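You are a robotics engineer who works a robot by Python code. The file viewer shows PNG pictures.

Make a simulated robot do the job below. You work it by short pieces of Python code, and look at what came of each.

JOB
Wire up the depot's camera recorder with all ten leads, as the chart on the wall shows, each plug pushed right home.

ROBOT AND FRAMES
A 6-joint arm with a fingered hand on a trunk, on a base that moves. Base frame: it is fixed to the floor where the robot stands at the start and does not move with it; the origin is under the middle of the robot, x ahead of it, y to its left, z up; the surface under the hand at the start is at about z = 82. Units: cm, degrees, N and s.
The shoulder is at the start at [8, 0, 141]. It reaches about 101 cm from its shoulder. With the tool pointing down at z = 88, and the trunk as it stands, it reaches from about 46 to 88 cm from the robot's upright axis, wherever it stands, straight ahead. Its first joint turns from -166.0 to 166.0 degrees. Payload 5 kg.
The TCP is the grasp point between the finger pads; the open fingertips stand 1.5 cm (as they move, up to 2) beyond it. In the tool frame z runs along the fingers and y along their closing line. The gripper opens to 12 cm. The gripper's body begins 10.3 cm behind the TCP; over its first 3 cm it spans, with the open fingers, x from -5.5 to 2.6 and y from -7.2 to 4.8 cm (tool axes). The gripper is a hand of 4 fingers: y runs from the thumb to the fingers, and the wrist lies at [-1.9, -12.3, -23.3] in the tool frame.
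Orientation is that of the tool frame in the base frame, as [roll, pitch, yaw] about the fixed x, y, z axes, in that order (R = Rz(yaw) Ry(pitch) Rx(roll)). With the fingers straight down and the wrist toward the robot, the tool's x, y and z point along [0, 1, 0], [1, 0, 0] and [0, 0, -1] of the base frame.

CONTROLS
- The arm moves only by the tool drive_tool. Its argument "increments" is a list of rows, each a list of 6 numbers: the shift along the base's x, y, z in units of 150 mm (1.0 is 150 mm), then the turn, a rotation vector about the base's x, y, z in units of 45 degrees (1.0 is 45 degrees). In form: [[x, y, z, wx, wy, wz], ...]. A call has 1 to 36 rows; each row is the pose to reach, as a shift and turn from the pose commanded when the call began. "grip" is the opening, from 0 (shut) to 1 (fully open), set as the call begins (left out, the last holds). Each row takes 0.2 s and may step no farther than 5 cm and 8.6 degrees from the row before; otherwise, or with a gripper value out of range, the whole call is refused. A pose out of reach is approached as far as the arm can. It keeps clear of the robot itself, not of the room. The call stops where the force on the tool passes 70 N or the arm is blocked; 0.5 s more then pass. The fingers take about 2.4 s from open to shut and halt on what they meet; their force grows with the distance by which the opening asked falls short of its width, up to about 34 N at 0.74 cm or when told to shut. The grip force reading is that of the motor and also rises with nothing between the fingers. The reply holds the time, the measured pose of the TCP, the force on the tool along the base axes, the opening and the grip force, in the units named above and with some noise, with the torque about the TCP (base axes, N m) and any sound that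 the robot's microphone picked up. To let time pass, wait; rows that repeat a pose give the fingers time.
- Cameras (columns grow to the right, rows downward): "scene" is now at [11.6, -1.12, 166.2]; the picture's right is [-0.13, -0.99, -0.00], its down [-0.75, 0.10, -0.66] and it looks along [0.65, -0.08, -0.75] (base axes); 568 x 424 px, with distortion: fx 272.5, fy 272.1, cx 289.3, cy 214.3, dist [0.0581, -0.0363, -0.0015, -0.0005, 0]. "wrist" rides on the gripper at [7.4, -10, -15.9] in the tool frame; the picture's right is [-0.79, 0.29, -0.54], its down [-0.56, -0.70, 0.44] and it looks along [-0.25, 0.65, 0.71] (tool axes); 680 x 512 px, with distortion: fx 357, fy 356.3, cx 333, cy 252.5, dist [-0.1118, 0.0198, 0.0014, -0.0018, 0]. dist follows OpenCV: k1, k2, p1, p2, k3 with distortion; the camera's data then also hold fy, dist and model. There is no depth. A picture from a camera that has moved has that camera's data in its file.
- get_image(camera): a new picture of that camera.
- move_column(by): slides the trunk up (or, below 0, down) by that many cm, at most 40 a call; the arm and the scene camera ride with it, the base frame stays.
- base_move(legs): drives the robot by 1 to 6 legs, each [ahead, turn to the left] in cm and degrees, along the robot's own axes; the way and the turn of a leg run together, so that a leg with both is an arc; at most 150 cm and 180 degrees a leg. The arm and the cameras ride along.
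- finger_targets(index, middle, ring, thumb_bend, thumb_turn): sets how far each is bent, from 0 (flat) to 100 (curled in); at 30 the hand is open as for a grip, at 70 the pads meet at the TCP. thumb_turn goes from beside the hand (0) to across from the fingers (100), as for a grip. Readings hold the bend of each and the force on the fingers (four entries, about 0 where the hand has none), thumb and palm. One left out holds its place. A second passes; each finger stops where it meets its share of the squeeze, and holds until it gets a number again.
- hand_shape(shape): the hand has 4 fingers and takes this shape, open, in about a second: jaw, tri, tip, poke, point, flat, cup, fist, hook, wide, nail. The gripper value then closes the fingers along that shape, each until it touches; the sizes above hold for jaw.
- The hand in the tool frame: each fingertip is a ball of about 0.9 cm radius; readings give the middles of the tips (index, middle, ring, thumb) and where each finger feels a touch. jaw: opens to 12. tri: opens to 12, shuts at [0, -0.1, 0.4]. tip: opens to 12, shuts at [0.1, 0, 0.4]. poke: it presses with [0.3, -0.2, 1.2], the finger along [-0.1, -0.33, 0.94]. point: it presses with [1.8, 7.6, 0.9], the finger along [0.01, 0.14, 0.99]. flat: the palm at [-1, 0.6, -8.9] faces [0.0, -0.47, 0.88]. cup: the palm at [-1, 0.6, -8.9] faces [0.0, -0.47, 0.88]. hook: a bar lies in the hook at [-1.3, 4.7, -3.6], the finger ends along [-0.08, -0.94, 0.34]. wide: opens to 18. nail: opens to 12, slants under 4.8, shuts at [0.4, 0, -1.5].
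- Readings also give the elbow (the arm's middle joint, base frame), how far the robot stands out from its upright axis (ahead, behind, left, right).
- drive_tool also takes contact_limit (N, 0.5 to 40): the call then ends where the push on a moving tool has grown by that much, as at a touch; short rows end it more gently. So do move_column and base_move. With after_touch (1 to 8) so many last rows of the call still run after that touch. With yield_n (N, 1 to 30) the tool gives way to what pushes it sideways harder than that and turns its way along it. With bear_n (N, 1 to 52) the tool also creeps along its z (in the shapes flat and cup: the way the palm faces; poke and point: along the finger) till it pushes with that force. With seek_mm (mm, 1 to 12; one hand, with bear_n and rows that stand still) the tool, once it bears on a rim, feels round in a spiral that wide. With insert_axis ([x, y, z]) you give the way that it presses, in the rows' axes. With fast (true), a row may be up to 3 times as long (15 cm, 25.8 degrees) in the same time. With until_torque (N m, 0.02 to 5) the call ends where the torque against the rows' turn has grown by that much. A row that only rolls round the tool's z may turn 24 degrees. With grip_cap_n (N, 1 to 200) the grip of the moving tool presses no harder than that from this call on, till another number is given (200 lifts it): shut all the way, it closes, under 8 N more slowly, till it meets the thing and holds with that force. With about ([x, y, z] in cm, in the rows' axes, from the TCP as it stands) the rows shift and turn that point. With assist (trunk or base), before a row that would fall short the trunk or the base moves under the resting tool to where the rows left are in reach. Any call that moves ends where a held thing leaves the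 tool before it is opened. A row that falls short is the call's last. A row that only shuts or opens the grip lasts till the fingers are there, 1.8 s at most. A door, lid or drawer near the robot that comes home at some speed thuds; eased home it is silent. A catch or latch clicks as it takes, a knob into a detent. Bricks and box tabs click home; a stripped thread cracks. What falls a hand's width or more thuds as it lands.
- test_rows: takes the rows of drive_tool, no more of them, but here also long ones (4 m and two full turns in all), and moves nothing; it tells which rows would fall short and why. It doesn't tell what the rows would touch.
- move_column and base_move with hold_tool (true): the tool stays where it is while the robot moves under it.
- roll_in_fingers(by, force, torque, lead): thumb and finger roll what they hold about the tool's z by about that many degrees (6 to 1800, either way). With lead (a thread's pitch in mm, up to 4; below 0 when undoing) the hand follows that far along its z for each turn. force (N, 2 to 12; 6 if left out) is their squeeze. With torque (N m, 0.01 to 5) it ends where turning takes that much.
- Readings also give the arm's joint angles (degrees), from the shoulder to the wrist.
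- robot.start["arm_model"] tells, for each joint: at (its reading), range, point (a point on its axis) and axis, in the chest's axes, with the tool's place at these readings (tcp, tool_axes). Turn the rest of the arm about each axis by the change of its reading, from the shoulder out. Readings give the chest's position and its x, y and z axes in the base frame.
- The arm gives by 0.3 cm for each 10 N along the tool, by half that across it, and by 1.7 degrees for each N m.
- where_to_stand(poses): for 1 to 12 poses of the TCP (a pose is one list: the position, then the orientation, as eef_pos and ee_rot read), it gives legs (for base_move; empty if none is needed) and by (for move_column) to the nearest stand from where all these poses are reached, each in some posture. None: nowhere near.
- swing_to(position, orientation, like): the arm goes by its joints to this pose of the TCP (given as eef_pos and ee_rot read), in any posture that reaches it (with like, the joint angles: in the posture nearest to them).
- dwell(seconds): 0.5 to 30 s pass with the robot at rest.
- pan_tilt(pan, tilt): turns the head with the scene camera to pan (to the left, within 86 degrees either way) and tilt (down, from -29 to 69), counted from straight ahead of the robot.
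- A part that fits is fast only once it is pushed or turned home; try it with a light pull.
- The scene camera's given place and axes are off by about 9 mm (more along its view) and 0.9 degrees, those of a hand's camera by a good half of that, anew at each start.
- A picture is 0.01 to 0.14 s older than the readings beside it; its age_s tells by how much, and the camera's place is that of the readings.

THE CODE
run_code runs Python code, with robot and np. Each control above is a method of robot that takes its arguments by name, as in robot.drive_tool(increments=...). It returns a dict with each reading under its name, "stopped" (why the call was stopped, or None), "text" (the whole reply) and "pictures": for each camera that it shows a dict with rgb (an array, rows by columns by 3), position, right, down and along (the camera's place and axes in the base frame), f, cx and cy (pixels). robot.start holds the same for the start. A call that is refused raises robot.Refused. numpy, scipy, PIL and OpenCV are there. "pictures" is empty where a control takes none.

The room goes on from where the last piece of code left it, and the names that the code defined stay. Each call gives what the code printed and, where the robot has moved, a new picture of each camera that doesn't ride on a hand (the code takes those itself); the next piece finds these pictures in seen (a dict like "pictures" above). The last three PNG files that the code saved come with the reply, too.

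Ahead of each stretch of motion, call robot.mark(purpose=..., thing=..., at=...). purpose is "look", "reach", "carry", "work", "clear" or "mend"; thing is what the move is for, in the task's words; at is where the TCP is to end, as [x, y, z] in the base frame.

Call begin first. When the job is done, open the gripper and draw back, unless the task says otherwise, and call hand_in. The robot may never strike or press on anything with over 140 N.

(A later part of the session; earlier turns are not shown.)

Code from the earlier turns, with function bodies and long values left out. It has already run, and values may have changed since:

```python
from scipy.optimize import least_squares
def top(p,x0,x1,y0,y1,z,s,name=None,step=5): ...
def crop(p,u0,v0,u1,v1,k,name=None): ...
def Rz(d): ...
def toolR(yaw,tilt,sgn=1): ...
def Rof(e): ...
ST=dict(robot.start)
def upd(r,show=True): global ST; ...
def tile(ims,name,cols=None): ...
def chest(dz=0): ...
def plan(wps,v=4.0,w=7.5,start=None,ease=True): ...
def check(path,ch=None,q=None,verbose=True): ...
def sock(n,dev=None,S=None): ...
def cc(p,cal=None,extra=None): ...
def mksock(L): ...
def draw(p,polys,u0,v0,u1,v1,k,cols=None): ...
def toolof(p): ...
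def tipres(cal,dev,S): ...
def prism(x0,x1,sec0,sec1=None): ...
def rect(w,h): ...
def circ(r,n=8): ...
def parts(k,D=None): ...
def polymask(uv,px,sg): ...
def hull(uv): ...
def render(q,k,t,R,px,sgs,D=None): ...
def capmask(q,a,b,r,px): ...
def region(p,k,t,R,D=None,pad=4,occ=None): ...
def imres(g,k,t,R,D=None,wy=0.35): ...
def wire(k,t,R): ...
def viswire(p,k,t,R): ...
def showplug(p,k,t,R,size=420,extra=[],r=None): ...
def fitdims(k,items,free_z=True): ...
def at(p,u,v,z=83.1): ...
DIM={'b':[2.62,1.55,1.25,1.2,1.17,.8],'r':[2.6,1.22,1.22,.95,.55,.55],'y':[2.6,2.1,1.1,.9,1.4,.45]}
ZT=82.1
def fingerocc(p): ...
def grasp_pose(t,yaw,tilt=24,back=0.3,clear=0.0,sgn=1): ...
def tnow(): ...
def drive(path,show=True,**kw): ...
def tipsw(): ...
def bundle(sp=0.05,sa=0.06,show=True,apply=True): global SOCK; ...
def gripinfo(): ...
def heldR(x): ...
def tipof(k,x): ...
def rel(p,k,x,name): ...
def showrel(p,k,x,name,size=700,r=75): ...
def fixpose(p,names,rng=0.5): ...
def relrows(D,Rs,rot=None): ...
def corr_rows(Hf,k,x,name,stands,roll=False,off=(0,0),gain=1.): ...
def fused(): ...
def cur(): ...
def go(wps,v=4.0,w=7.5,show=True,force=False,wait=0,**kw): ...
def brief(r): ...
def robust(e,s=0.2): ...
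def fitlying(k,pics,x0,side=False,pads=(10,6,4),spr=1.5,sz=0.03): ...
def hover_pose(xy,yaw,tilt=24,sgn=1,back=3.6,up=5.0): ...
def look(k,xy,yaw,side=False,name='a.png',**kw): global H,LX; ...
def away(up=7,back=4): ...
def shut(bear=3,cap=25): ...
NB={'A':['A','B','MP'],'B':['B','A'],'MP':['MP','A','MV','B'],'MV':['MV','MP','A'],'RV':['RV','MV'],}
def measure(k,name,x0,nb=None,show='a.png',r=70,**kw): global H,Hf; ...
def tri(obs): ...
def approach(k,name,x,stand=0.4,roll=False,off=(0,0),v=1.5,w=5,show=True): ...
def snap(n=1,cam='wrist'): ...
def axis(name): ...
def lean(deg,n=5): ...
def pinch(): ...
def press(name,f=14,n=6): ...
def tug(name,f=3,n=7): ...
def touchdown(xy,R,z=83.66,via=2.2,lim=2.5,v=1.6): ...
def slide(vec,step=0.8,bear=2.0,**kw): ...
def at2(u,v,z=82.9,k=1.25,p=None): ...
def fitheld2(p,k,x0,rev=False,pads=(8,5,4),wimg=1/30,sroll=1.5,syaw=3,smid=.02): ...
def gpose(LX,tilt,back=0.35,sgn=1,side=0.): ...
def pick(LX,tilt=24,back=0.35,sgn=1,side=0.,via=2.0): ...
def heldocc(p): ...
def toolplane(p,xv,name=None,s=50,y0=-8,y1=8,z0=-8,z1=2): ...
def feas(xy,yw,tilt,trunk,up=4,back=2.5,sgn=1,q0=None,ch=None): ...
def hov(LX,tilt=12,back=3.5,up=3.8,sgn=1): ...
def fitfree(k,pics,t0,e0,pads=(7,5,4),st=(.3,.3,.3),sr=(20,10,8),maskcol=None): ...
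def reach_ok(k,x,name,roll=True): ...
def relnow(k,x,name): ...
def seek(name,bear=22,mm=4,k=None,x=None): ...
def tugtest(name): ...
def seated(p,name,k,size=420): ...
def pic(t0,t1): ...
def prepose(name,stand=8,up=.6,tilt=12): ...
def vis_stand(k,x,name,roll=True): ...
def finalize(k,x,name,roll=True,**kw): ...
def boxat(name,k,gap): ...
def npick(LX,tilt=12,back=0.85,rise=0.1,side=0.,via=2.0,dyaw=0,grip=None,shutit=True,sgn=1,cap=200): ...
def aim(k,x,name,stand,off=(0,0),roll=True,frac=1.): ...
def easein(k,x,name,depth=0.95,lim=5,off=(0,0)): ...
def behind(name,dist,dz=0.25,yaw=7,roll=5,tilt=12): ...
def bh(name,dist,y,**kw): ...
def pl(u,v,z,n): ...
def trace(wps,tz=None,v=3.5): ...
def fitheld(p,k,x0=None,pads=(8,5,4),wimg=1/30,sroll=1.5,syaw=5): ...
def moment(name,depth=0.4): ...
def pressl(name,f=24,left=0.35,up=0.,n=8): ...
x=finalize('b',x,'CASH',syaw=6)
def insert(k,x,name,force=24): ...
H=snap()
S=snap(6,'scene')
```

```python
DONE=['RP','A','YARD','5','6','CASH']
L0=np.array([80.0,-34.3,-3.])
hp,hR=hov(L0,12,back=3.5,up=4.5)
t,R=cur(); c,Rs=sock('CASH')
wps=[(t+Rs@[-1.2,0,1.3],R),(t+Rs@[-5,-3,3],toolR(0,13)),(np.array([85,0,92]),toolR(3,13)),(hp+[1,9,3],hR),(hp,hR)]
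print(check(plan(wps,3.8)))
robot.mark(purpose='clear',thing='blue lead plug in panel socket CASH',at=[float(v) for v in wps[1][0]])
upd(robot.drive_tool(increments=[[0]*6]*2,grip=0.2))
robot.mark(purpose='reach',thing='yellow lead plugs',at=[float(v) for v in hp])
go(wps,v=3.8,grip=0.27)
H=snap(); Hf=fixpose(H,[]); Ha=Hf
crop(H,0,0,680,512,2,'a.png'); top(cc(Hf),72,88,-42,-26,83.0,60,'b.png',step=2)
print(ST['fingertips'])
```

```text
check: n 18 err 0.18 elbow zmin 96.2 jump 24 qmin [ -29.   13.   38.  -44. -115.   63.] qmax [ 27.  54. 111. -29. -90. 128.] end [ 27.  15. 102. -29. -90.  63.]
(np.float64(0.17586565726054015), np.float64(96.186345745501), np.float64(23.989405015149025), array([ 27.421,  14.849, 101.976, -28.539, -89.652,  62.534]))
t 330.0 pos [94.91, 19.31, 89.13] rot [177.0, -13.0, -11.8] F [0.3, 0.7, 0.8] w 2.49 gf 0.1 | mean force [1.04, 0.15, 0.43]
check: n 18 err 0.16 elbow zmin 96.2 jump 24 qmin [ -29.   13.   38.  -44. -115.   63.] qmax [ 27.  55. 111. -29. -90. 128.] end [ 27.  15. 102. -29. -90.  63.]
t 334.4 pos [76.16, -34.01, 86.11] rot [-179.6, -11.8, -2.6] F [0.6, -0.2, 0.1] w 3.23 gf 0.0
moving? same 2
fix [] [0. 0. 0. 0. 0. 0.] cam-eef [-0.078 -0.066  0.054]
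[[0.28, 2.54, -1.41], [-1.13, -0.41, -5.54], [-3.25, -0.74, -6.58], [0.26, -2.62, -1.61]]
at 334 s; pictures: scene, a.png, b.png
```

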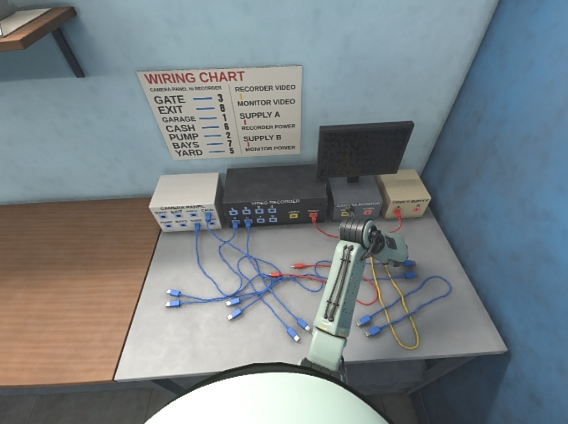

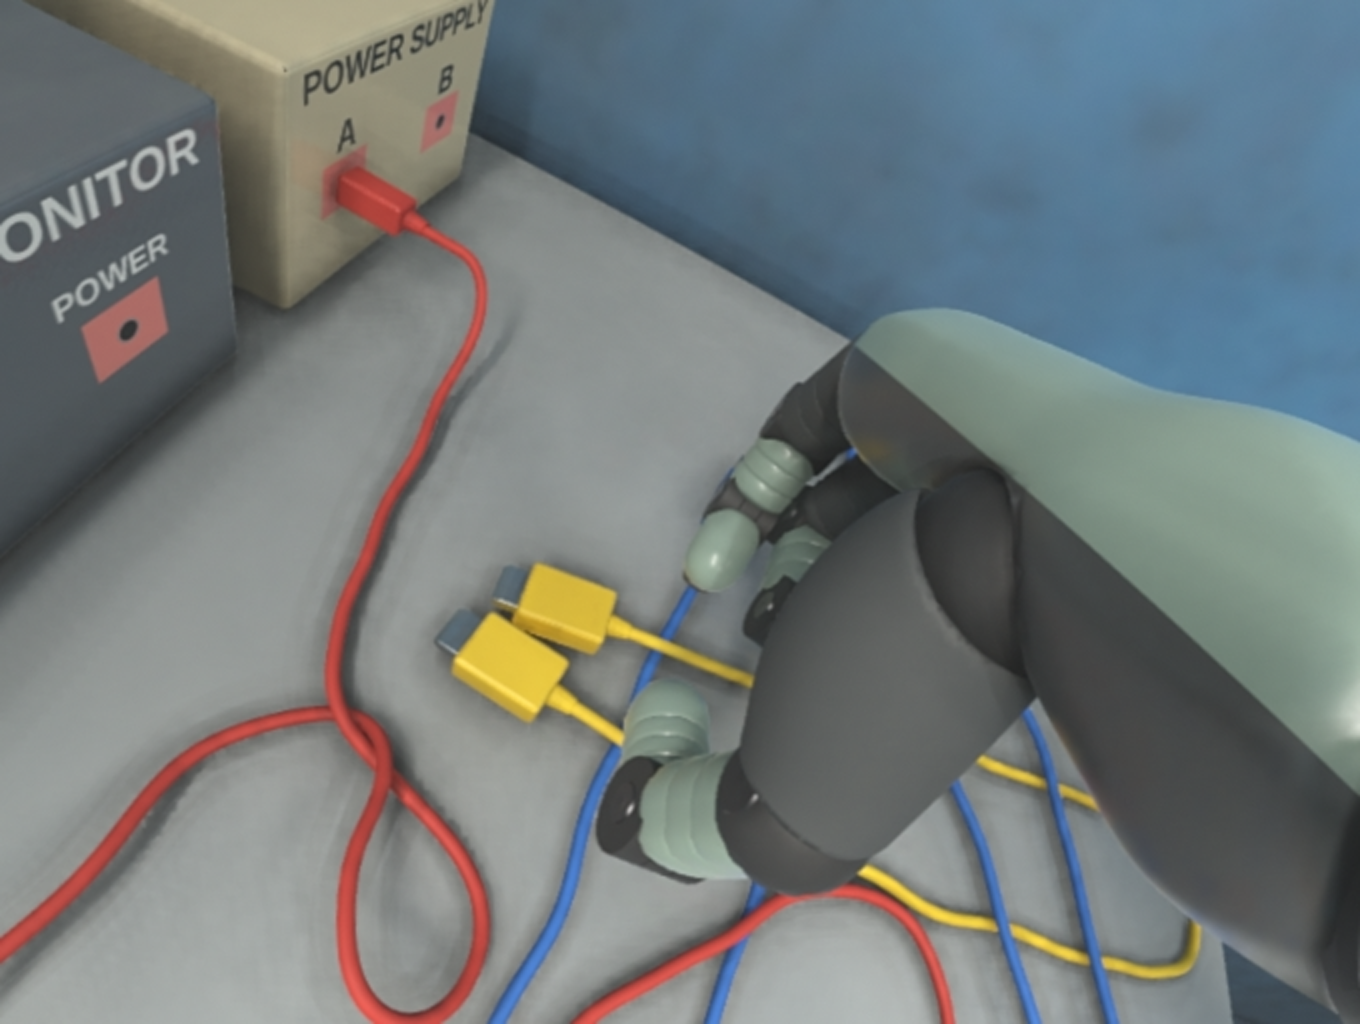

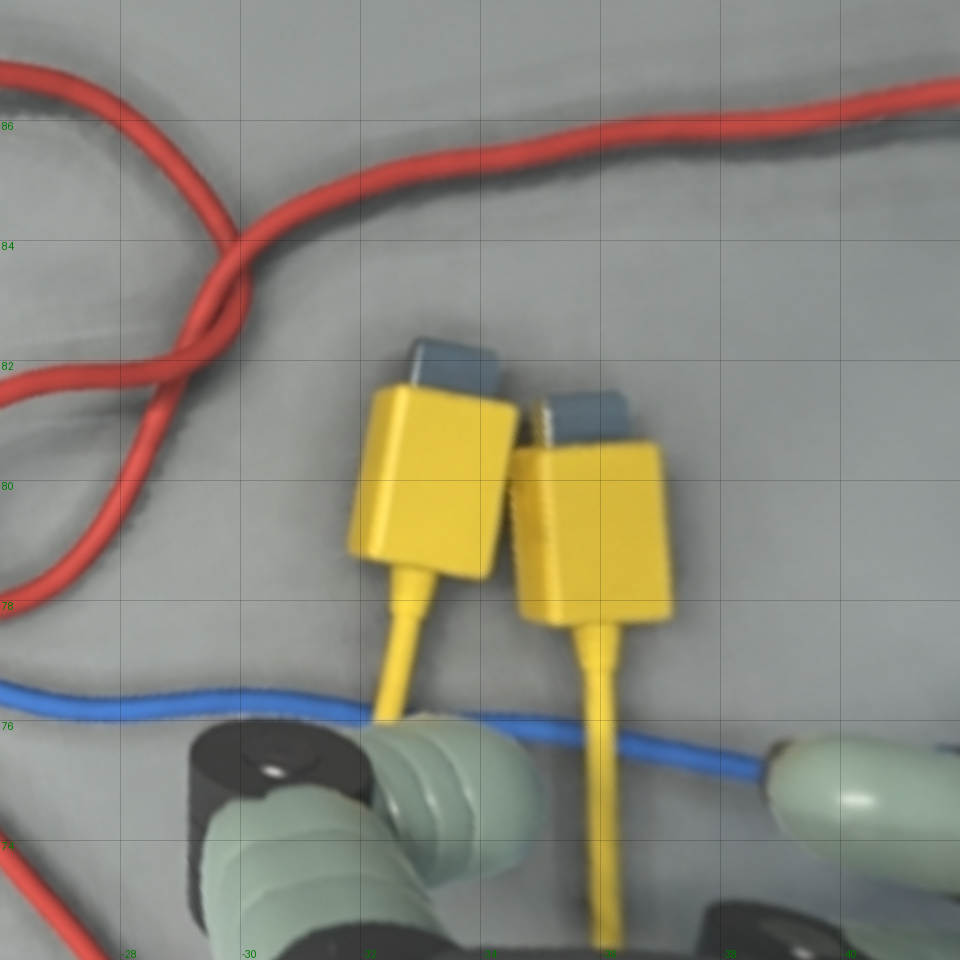

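```python
def fitdims(k,p,x0,D0,pads=(5,4,3),excl=None):
    def pose(x): return np.r_[x[:2],ZT+x[5]/2],Rz(x[2])
    x=np.r_[x0,D0].astype(float); xp=x.copy()
    for pad in pads:
        ho=heldocc(p); occ=ho if excl is None else (lambda q,px: ho(q,px)|excl(px))
        g=region(p,k,*pose(x),D=x[3:],pad=pad,occ=occ)
        def im(x): return imres(g,k,*pose(x),D=x[3:]).ravel()
        x=least_squares(lambda x:np.r_[robust(im(x)/30),(x[3:]-xp[3:])/.3],x,x_scale=[.1,.1,2]+[.05]*6,max_nfev=20).x
    return x,pose(x),np.sqrt(np.mean(im(x)**2))
D0=[2.9,2.0,1.1,0.95,1.35,0.45]
line=lambda px:(px[:,1]-304)-(px[:,0]-251)*(325-304)/(287-251)
xl,pl_,c1=fitdims('y',Hf,[79.95,-33.2,-10],D0,excl=lambda px:line(px)<0.5); print(xl,c1)
xr,pr_,c2=fitdims('y',Hf,[79.15,-35.8,3],D0,excl=lambda px:line(px)>-2.5); print(xr,c2)
DIM['y']=list(((xl+xr)/2)[3:].round(2))
tile([showplug(Hf,'y',*pl_,640),showplug(Hf,'y',*pr_,640)],'a.png')
```

```text
[ 79.966 -33.396 -10.437   2.933   2.102   0.813   0.882   1.36    0.536] 3.475503931361662
[ 79.137 -36.06    4.068   2.99    2.027   0.914   0.817   1.345   0.485] 2.0810193849317606
at 334 s; pictures: a.png
```

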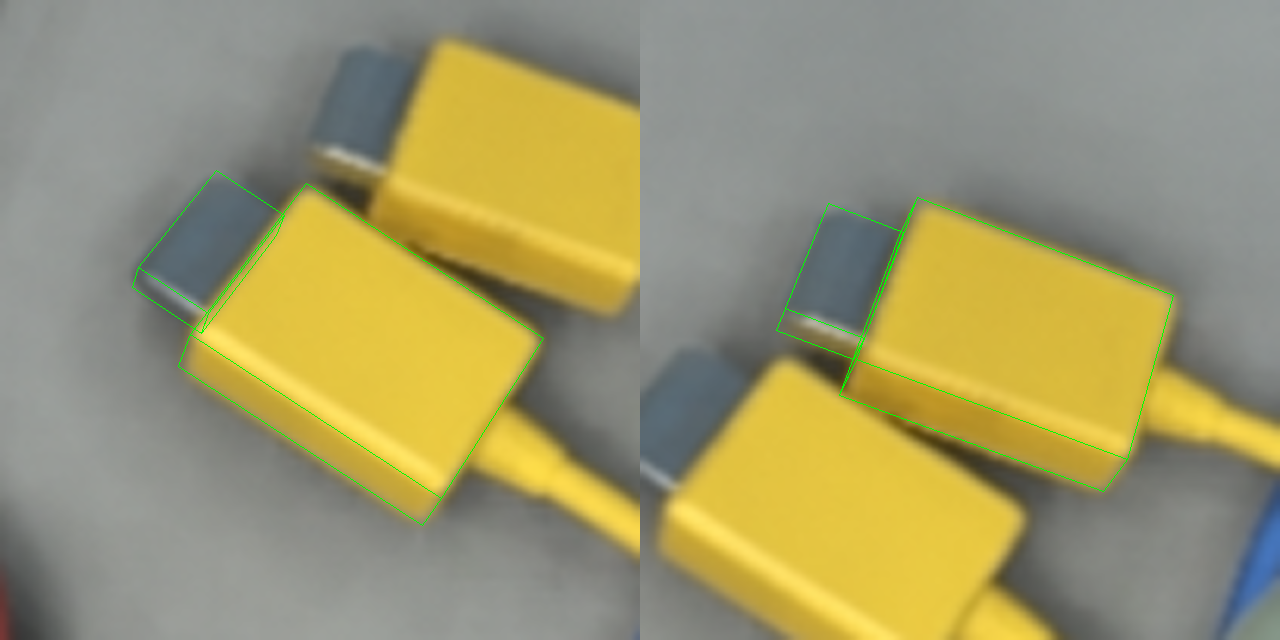

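```python
DIM['y']=[2.96,2.03,0.92,0.88,1.36,0.46]
Ri=Rof([6,0,-6])@toolR(0,12); idx=np.array(ST['fingertips'][0])
tp=np.array([78.9,-35.6,83.82])-Ri@idx
robot.mark(purpose='reach',thing='right yellow plug (to make room)',at=[float(v) for v in tp])
touchdown(tp[:2],Ri,tp[2],via=1.6,lim=2.0)
print(ST['touch'])
robot.mark(purpose='work',thing='slide the right yellow plug aside',at=[float(v) for v in tp+[0,-3.1,0]])
slide([0,-3.1,0],step=0.7,bear=2.0)
H=snap(); Hf=fixpose(H,[]); crop(H,180,180,480,460,3.5,'a.png')
```

```text
t 338.0 pos [79.1, -32.94, 82.79] rot [-174.3, -11.9, -7.2] F [0.4, 0.1, 0.1] w 3.26 gf 0.2 | touch [[0.26, 2.64, -0.59], None, None, None] | STOP stopped in row 9: the force on the tool changed by as much as was asked; the commanded pos
off [-0.078 -0.008  0.124]
[[0.26, 2.64, -0.59], None, None, None]
t 339.4 pos [79.0, -35.99, 82.63] rot [-174.2, -11.8, -7.2] F [0.8, -0.1, -0.4] w 3.16 gf 0.1
moving? same 2
fix [] [0. 0. 0. 0. 0. 0.] cam-eef [ 0.184 -0.074  0.159]
at 339 s; pictures: scene, a.png
```

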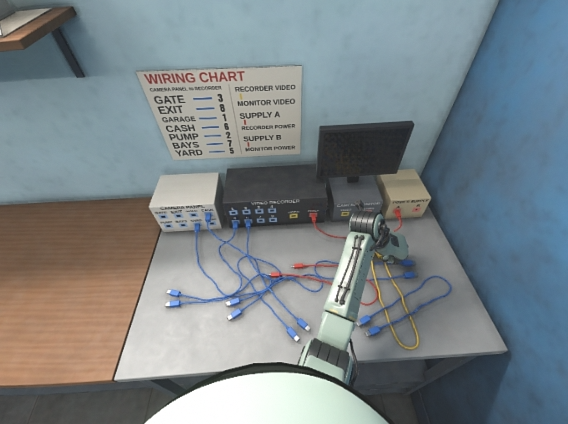

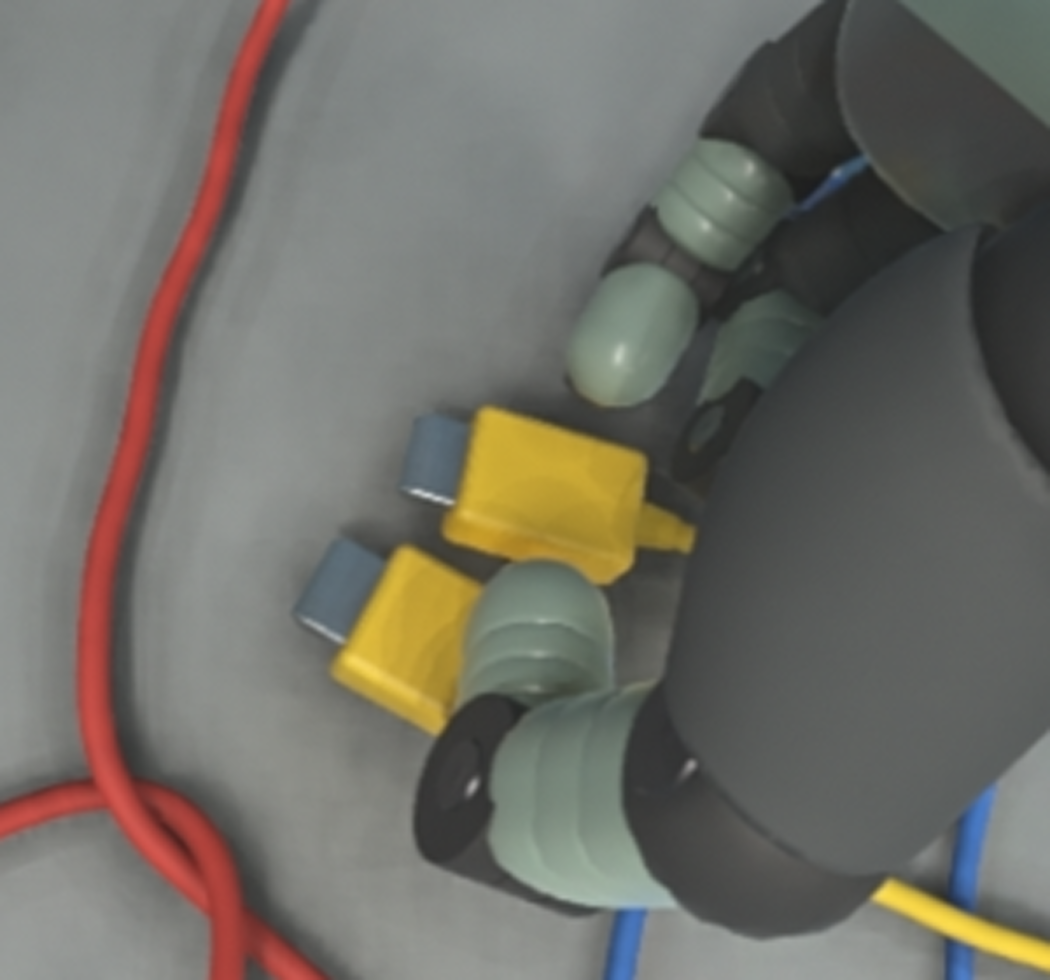

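```python
xr2,pr_,c2=fitlying('y',[Hf],[79.2,-36.2,3]); print(xr2,c2)
Ri=Rof([8,0,-6])@toolR(0,12); idx=np.array(ST['fingertips'][0])
tp=np.array([77.25,-34.3,83.05])-Ri@idx
t,R=cur()
robot.mark(purpose='mend',thing='right yellow plug (to make room)',at=[float(v) for v in tp+[.9,-2.6,0]])
go([(t+[-.4,.3,.8],R),(tp+[0,-.3,1.5],Ri),(tp+[0,0,.8],Ri),(tp,Ri)],v=1.0,contact_limit=3)
print(cur()[0]-tp,ST['touch'])
if not ST['stopped']:
    go([(tp+[.9,-2.6,0],Ri)],v=.7,contact_limit=4)
H=snap(); Hf=fixpose(H,[]); crop(H,180,180,480,460,3.5,'a.png')
```

```text
[ 79.105 -36.405   3.526   0.006   0.893   0.352] 3.589241232395632
check: n 8 err 0.01 elbow zmin 96.9 jump 2 qmin [ 27.  16.  90. -24. -93.  66.] qmax [ 29.  20.  97. -23. -88.  69.] end [ 27.  16.  96. -23. -91.  69.]
t 342.8 pos [77.37, -31.4, 82.23] rot [-172.0, -12.0, -7.8] F [0.7, -0.1, 0.0] w 3.3 gf 0.0 | STOP stopped in row 8: the force on the tool changed by as much as was asked; the commanded pos
Traceback (most recent call last):
  File "code121", line 7, in <module>
    print(cur()[0]-tp,ST['touch'])
                      ~~^^^^^^^^^
KeyError: 'touch'
at 343 s; pictures: scene
```

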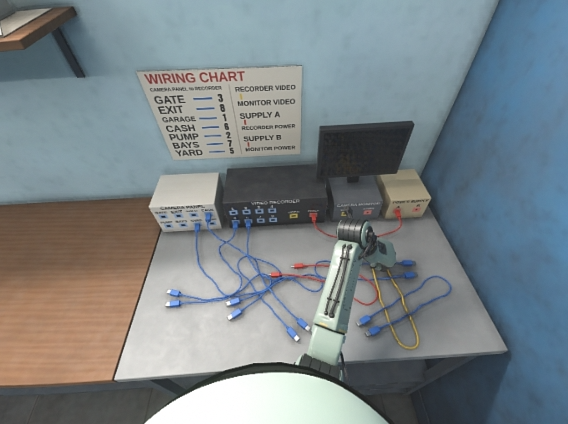

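```python
t,R=cur(); print(t-tp, t+R@np.array(ST['fingertips'][0]), t+R@np.array(ST['fingertips'][3]))
H=snap(); Hf=fixpose(H,[]); crop(H,180,180,480,460,3.5,'a.png')
```

```text
[-0.093  0.054  0.177] [ 77.172 -34.079  83.364] [ 77.61  -29.096  84.132]
moving? same 1
fix [] [0. 0. 0. 0. 0. 0.] cam-eef [ 0.138 -0.13  -0.135]
at 343 s; pictures: a.png
```

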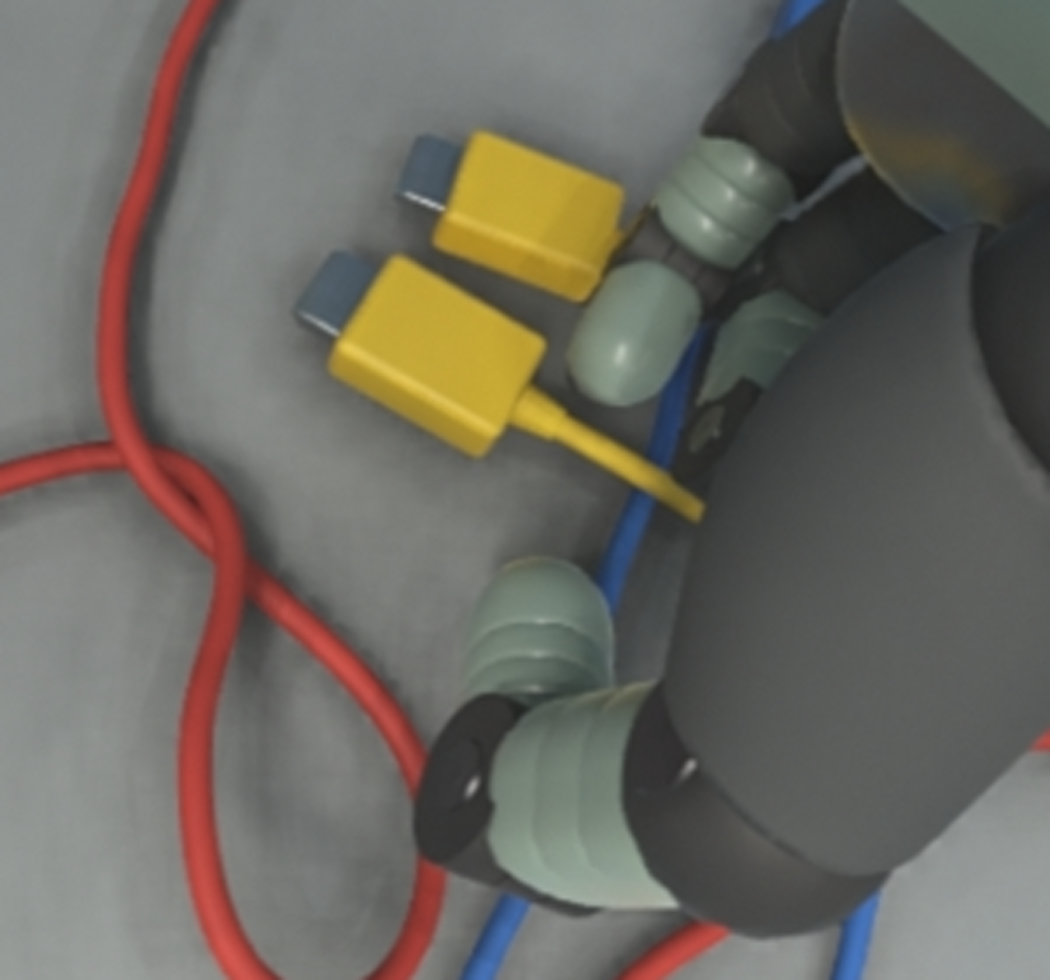

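```python
robot.mark(purpose='work',thing='push the right yellow plug aside',at=[float(v) for v in t+[1.1,-2.9,-.25]])
go([(t+[.15,-.5,-.25],R),(t+[1.1,-2.9,-.25],R)],v=.6,contact_limit=5)
t2,R2=cur(); print(t2+R2@np.array(ST['fingertips'][0]), t2+R2@np.array(ST['fingertips'][3]))
H=snap(); Hf=fixpose(H,[]); crop(H,180,180,480,460,3.5,'a.png')
```

```text
check: n 7 err 0.00 elbow zmin 96.9 jump 1 qmin [ 27.  16.  91. -23. -90.  68.] qmax [ 29.  19.  96. -23. -88.  69.] end [ 29.  19.  91. -23. -88.  68.]
t 344.6 pos [78.58, -34.34, 82.18] rot [-172.1, -12.0, -7.9] F [-1.3, 1.8, 2.5] w 3.32 gf 0.1 | touch [[0.21, 5.0, -1.34], None, None, None]
[ 78.229 -37.165  83.446] [ 78.759 -32.057  84.2  ]
moving? same 1
fix [] [0. 0. 0. 0. 0. 0.] cam-eef [ 0.003 -0.177  0.105]
at 345 s; pictures: scene, a.png
```

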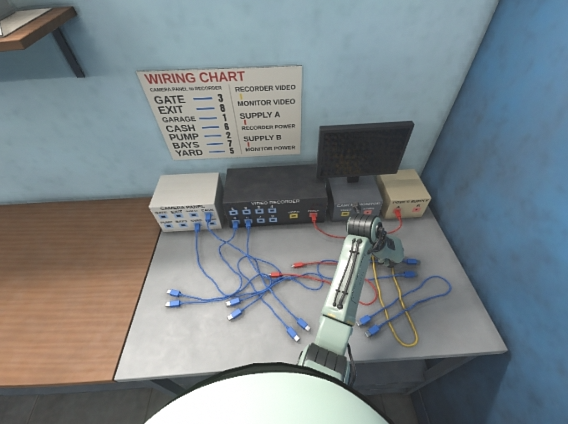

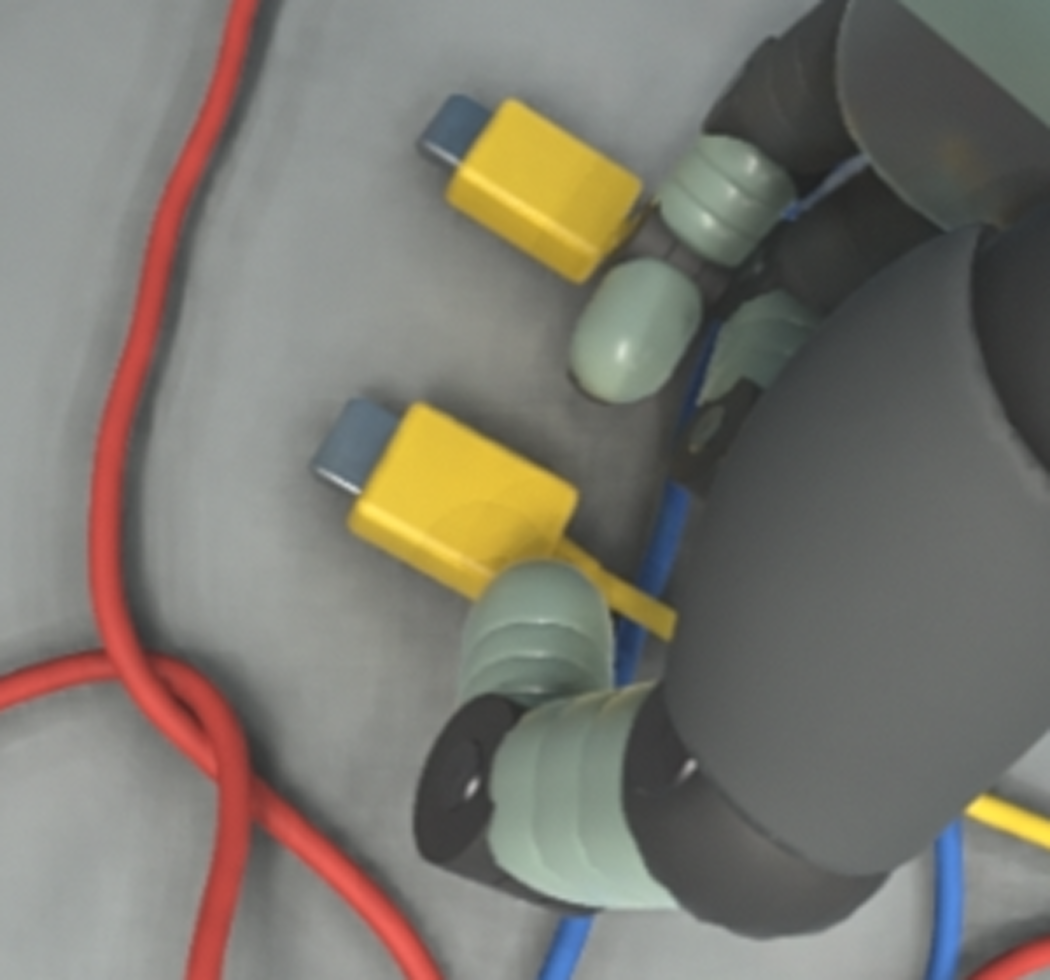

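```python
xr2,pr_,c2=fitlying('y',[Hf],[80.1,-39.5,-10]); print(xr2,c2)
xl2,pl_,c1=fitlying('y',[Hf],[80.0,-33.5,-9]); print(xl2,c1)
tile([showplug(Hf,'y',*pl_,560),showplug(Hf,'y',*pr_,560)],'a.png')
print(sock('RV')[0],sock('MV')[0],sock('MP')[0],sock('B')[0],NB.get('RV'),NB.get('MV'))
```

```text
[ 80.128 -40.187 -12.934  -0.009   0.098  -1.541] 3.1663374548584176
[ 79.961 -33.921 -10.188   0.011   0.999  -0.805] 3.852699679969241
[95.554 -9.615 86.979] [ 94.472 -28.049  86.495] [ 94.005 -36.006  86.495] [ 92.989 -53.431  86.471] ['RV', 'MV'] ['MV', 'MP', 'A']
at 345 s; pictures: a.png
```

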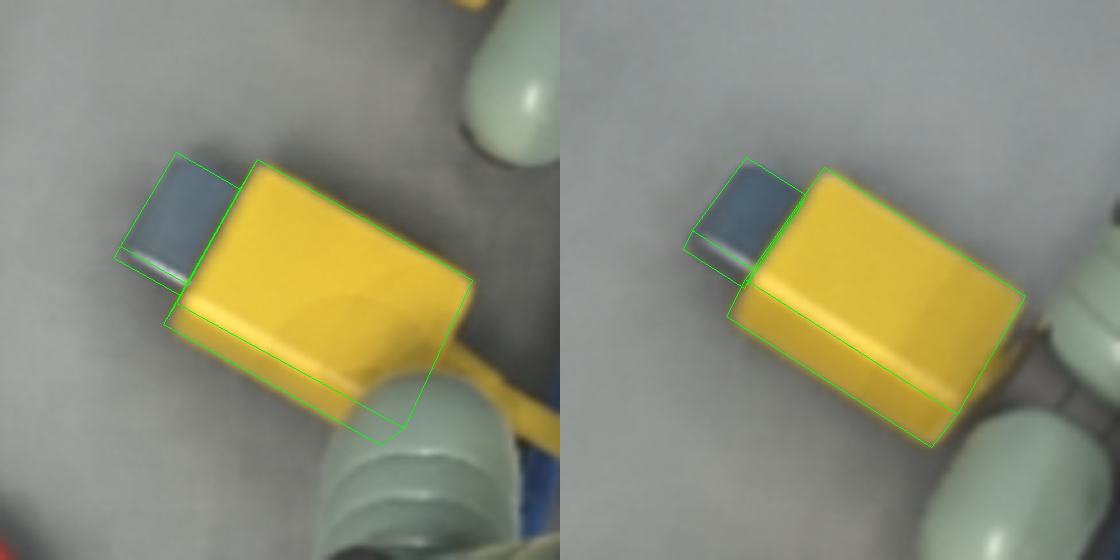

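```python
LX=xl2[:3].copy()
robot.mark(purpose='reach',thing='yellow lead plug',at=[float(v) for v in gpose(LX,12,.8)[0]])
ok=npick(LX,12,back=0.8,rise=0.0,via=1.3,grip=0.23)
H=snap(); Hf=fixpose(H,[]); crop(H,200,200,480,460,4,'a.png')
```

```text
t 346.7 pos [79.28, -33.7, 81.5] rot [-179.8, -12.2, -10.1] F [0.5, -0.3, 0.7] w 2.78 gf 0.0 | touch [[-0.2, 1.72, -0.76], None, None, None] | STOP stopped in row 7: the force on the tool changed by as much as was asked; the commanded pos
off [ 0.139 -0.007  0.025]
t 348.6 pos [79.22, -33.62, 81.35] rot [-179.7, -12.4, -10.1] F [0.8, -0.1, 3.2] w 1.48 gf 33.7 | mean force [-0.17, 0.15, 2.26] | touch [[0.54, 0.99, -1.42], None, None, [0.23, -1.03, -1.48]]
[0.61, 1.48, -1.46] [0.19, -1.73, -1.83]
plug centre expected in tool [ 1.034  0.106 -1.275]
fix [] [0. 0. 0. 0. 0. 0.] cam-eef [ 0.068 -0.119 -0.192]
at 349 s; pictures: scene, a.png
```

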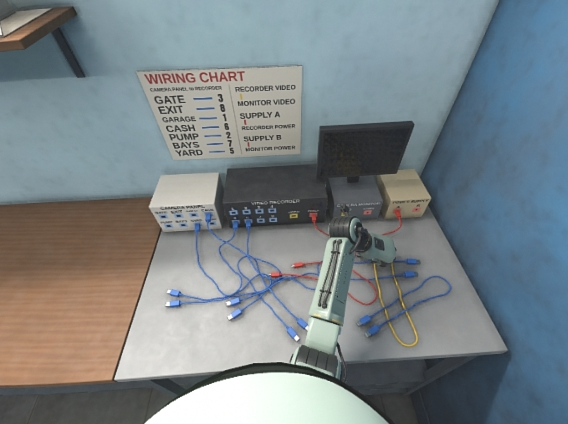

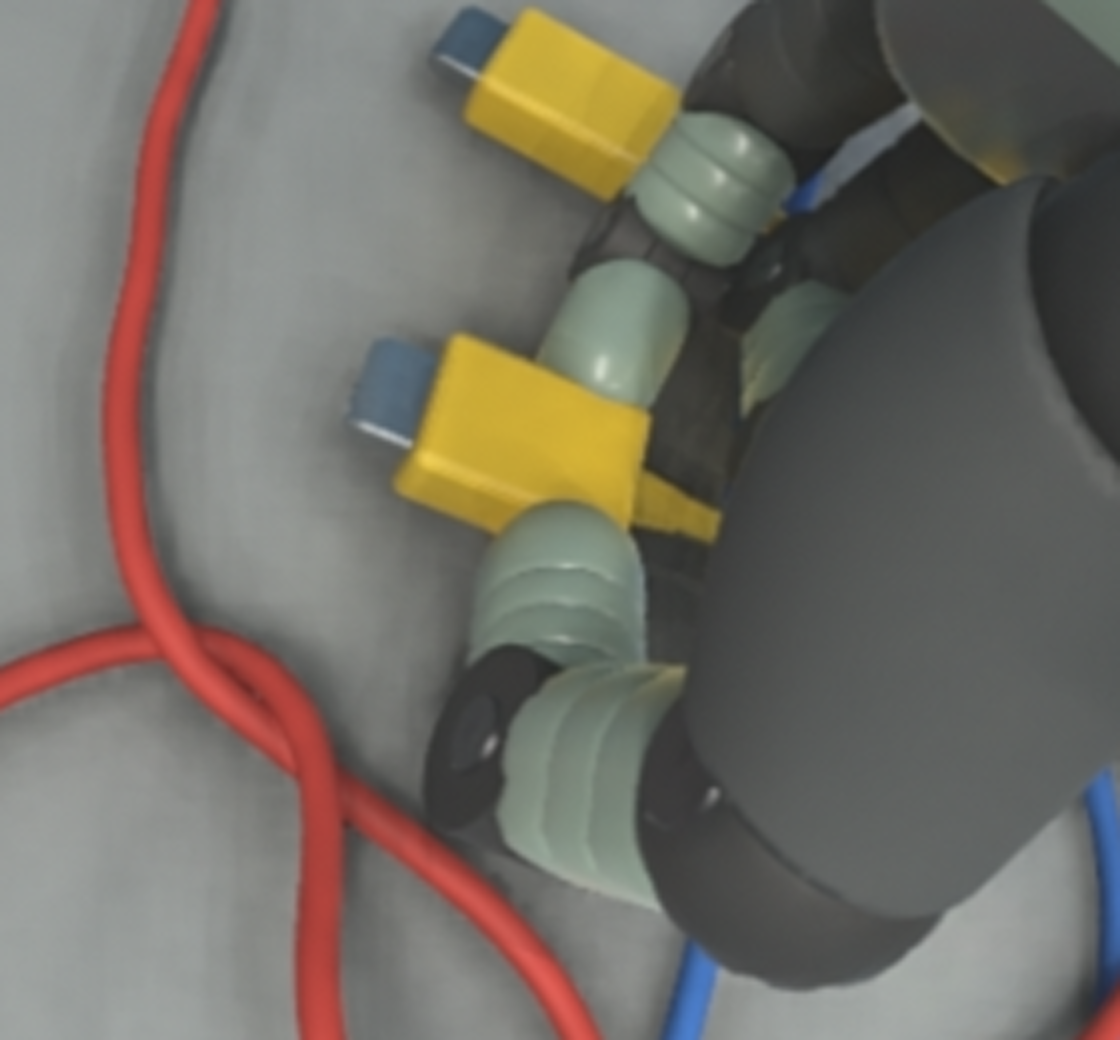

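```python
t,R=cur(); pp,pR=prepose('RV',stand=8)
wps=[(t+[0,.3,2.5],R),(t+[0,7,8],toolR(-7,12)),(np.array([82.5,-14,89]),toolR(-4,12)),(pp,pR)]
robot.mark(purpose='carry',thing='yellow lead plug to recorder VIDEO',at=[float(v) for v in pp])
go(wps,v=2.6)
x=measure('y','RV',[1.05,-.1,-1.1,-12,4,0],syaw=6)
print(ST['fingertips'][0],ST['fingertips'][3])
S=snap(4,'scene'); top(cc(S),48,98,-60,24,82.6,14,'b.png')
```

```text
check: n 14 err 0.00 elbow zmin 97.0 jump 5 qmin [  -4.   17.   89.  -40. -106.   71.] qmax [ 24.  23. 105. -33. -88.  89.] end [  -4.   23.   89.  -39. -102.   89.]
t 351.9 pos [87.35, -9.1, 85.99] rot [179.6, -11.9, -3.4] F [0.9, -0.2, -0.4] w 1.46 gf 15.3 | touch [[0.48, 0.97, -1.41], None, None, [0.46, -1.09, -1.8]]
moving? same 1
fix ['RV'] [ 0.014 -0.009  0.009  0.    -0.002 -0.002] cam-eef [ 0.176 -0.105  0.007]
held [  1.057  -0.061  -1.078 -10.205  -0.231   0.33 ] dims [2.96 2.04 0.93 0.88] rms 2.3 | tip rel [-4.946  0.027  0.365] ang [ 0.033 -1.675 -0.463]
[0.51, 1.55, -1.58] [0.37, -1.97, -1.75]
at 354 s; pictures: scene, a.png, b.png
```

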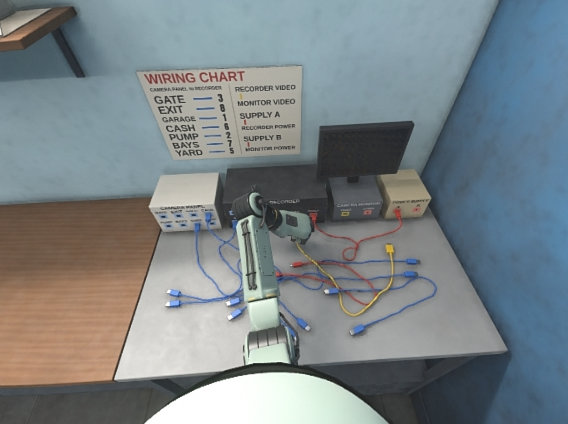

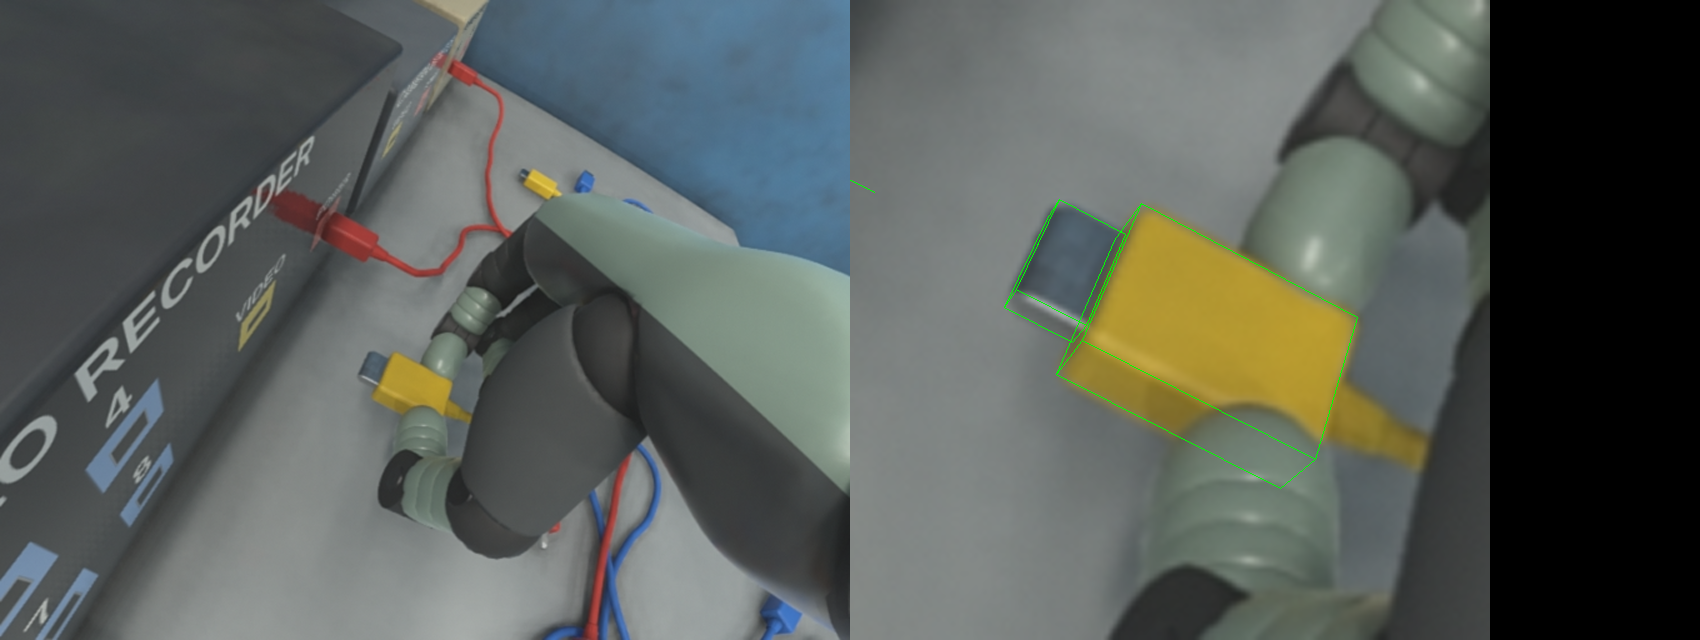

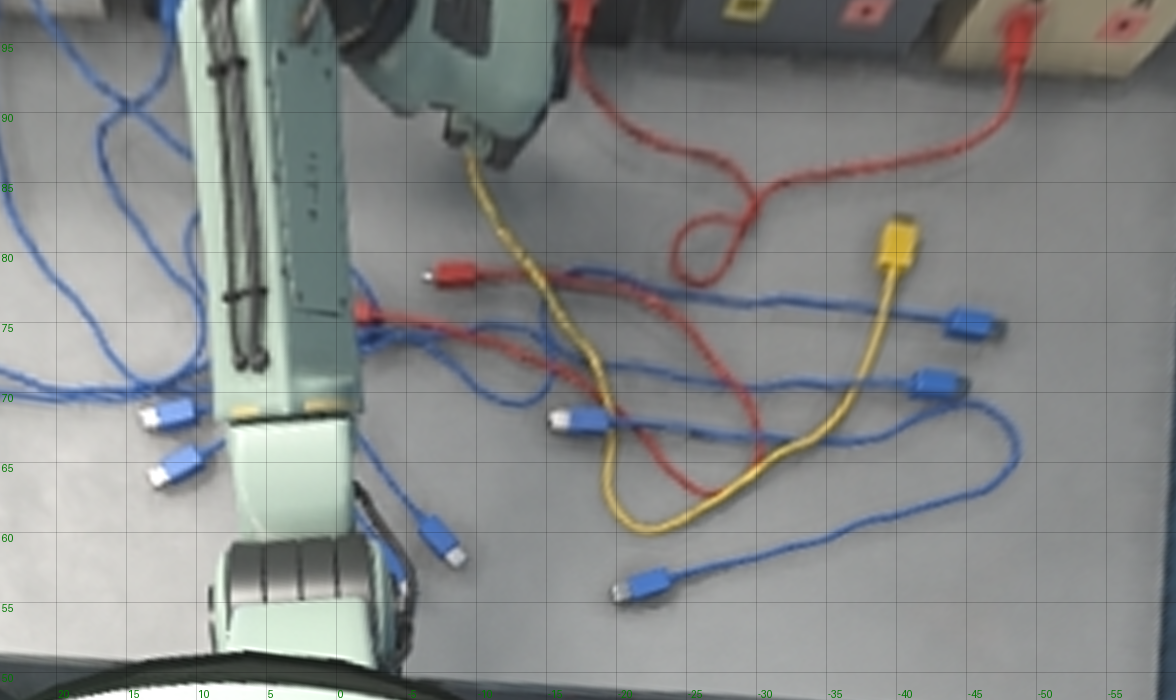

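```python
robot.mark(purpose='carry',thing='yellow lead plug to recorder VIDEO',at=[float(v) for v in aim('y',x,'RV',0.9)[0]])
x=finalize('y',x,'RV',syaw=6)
print(ST['fingertips'][0],ST['fingertips'][3])
```

```text
deep reach [ -3.  34.  70. -38. -97.  92.] 0.00
stand 0.96
t 354.9 pos [91.29, -9.48, 85.69] rot [179.8, -10.2, -2.9] F [-0.9, -0.3, -0.4] w 1.46 gf 15.4 | touch [[0.48, 1.05, -1.54], None, None, [0.33, -1.12, -1.72]]
moving? same 0
fix [] [0. 0. 0. 0. 0. 0.] cam-eef [ 0.141 -0.014 -0.132]
held [ 1.055 -0.05  -1.031 -8.544  1.109  0.19 ] dims [2.95 2.04 0.93 0.88] rms 2.6 | tip rel [-0.992  0.004 -0.085] ang [-0.02  -1.68   1.498]
[0.51, 1.55, -1.58] [0.37, -1.97, -1.75]
at 355 s; pictures: scene, a.png
```

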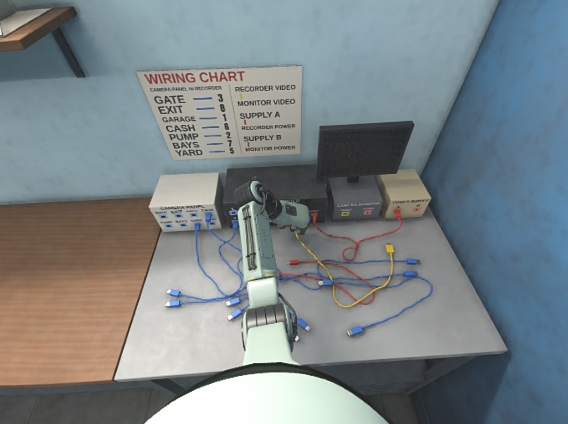

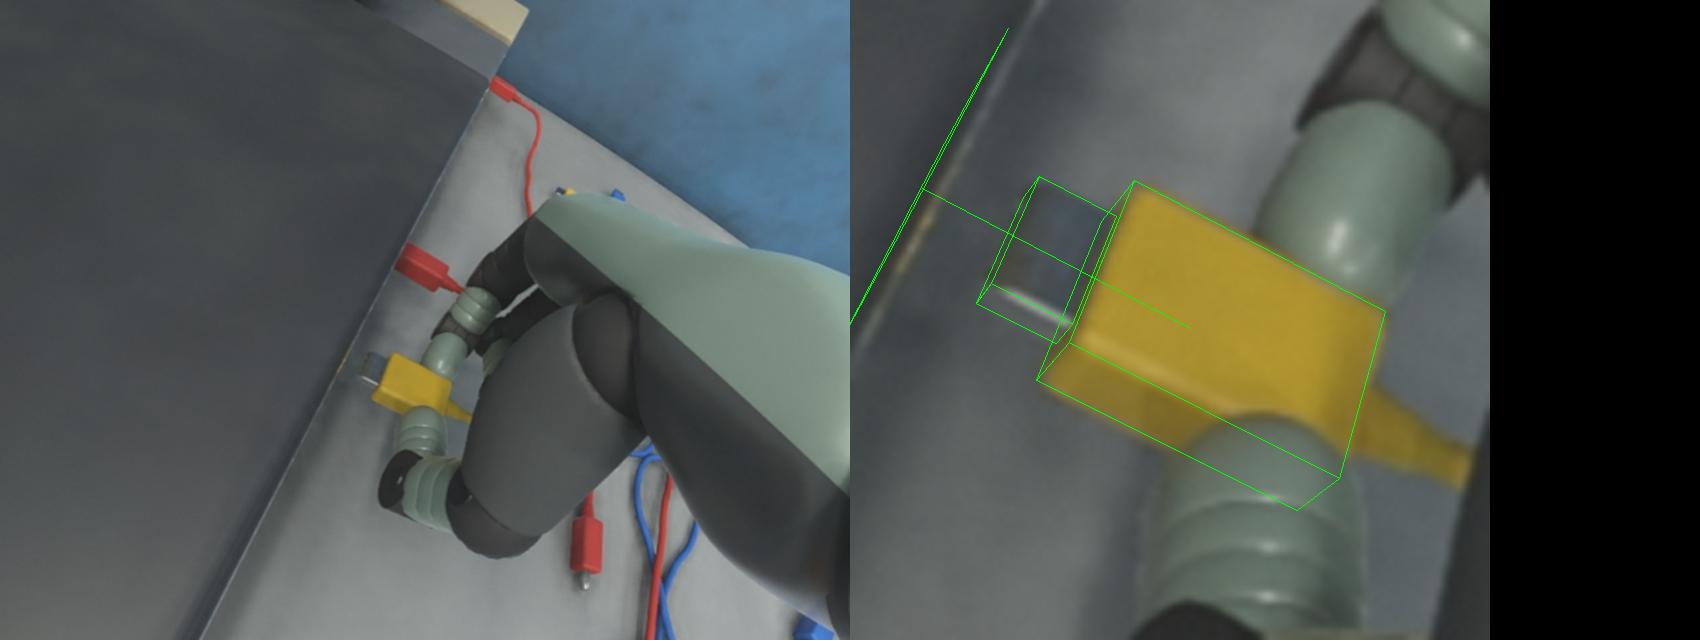

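```python
x[:6]=[1.056,-.056,-1.06,-9.6,0.4,0.25]
robot.mark(purpose='work',thing='yellow lead plug into recorder VIDEO',at=[float(v) for v in aim('y',x,'RV',-.85)[0]])
d=easein('y',x,'RV',depth=0.85,lim=4)
print(ST.get('heard'),moment('RV'))
H=snap(); crop(H,220,230,440,430,4,'a.png')
```

```text
t 357.6 pos [92.55, -9.28, 85.72] rot [179.9, -9.8, -3.4] F [-1.9, 0.4, -0.4] w 1.46 gf 28.3 | touch [[0.44, 0.94, -1.54], None, None, [0.19, -1.15, -1.57]] | STOP stopped in row 8: the force on the tool changed by as much as was asked; the commanded pos
now [ 0.191  0.163 -0.024] [0.03, -0.04, -0.03]
None (array([-1.92 ,  0.289, -0.4  ]), array([ 0.036, -0.028, -0.038]))
moving? same 2
at 358 s; pictures: scene, a.png
```

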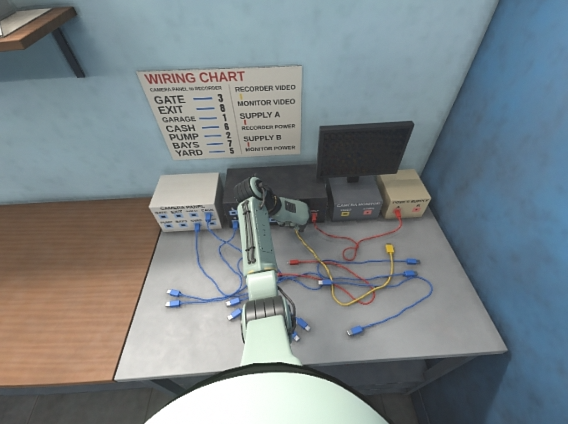

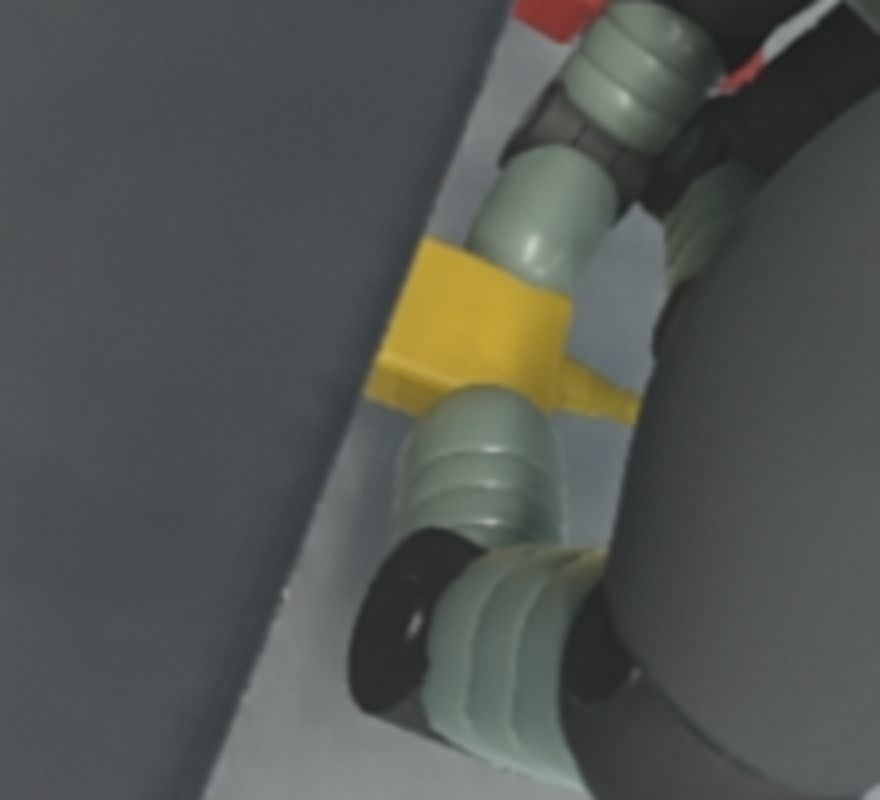

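```python
r=seek('RV',20,3,'y',x)
print(relnow('y',x,'RV'),r.get('heard'),moment('RV'),ST['fingertips'][0],ST['fingertips'][3])
H=snap(); crop(H,220,230,440,430,4,'a.png')
```

```text
t 362.0 pos [93.23, -9.76, 85.51] rot [179.9, -9.4, -3.1] F [-6.4, 1.0, 1.4] w 1.47 gf 34.3 | mean force [-6.45, -0.43, -0.7] | touch [[0.4, 1.07, -1.55], None, None, [0.24, -1.08, -1.63]] | heard snap | the tool went since the first touch [0.78, -0.37, -0.11] | STOP stopped in row 4: it sank and bears again, or is held from two sides; the commanded pose i
[ 0.905 -0.253 -0.302] snap (array([-6.447,  0.626,  1.4  ]), array([-0.016, -0.026, -0.069])) [0.55, 1.49, -1.64] [0.3, -1.77, -1.72]
at 362 s; pictures: scene, a.png
```

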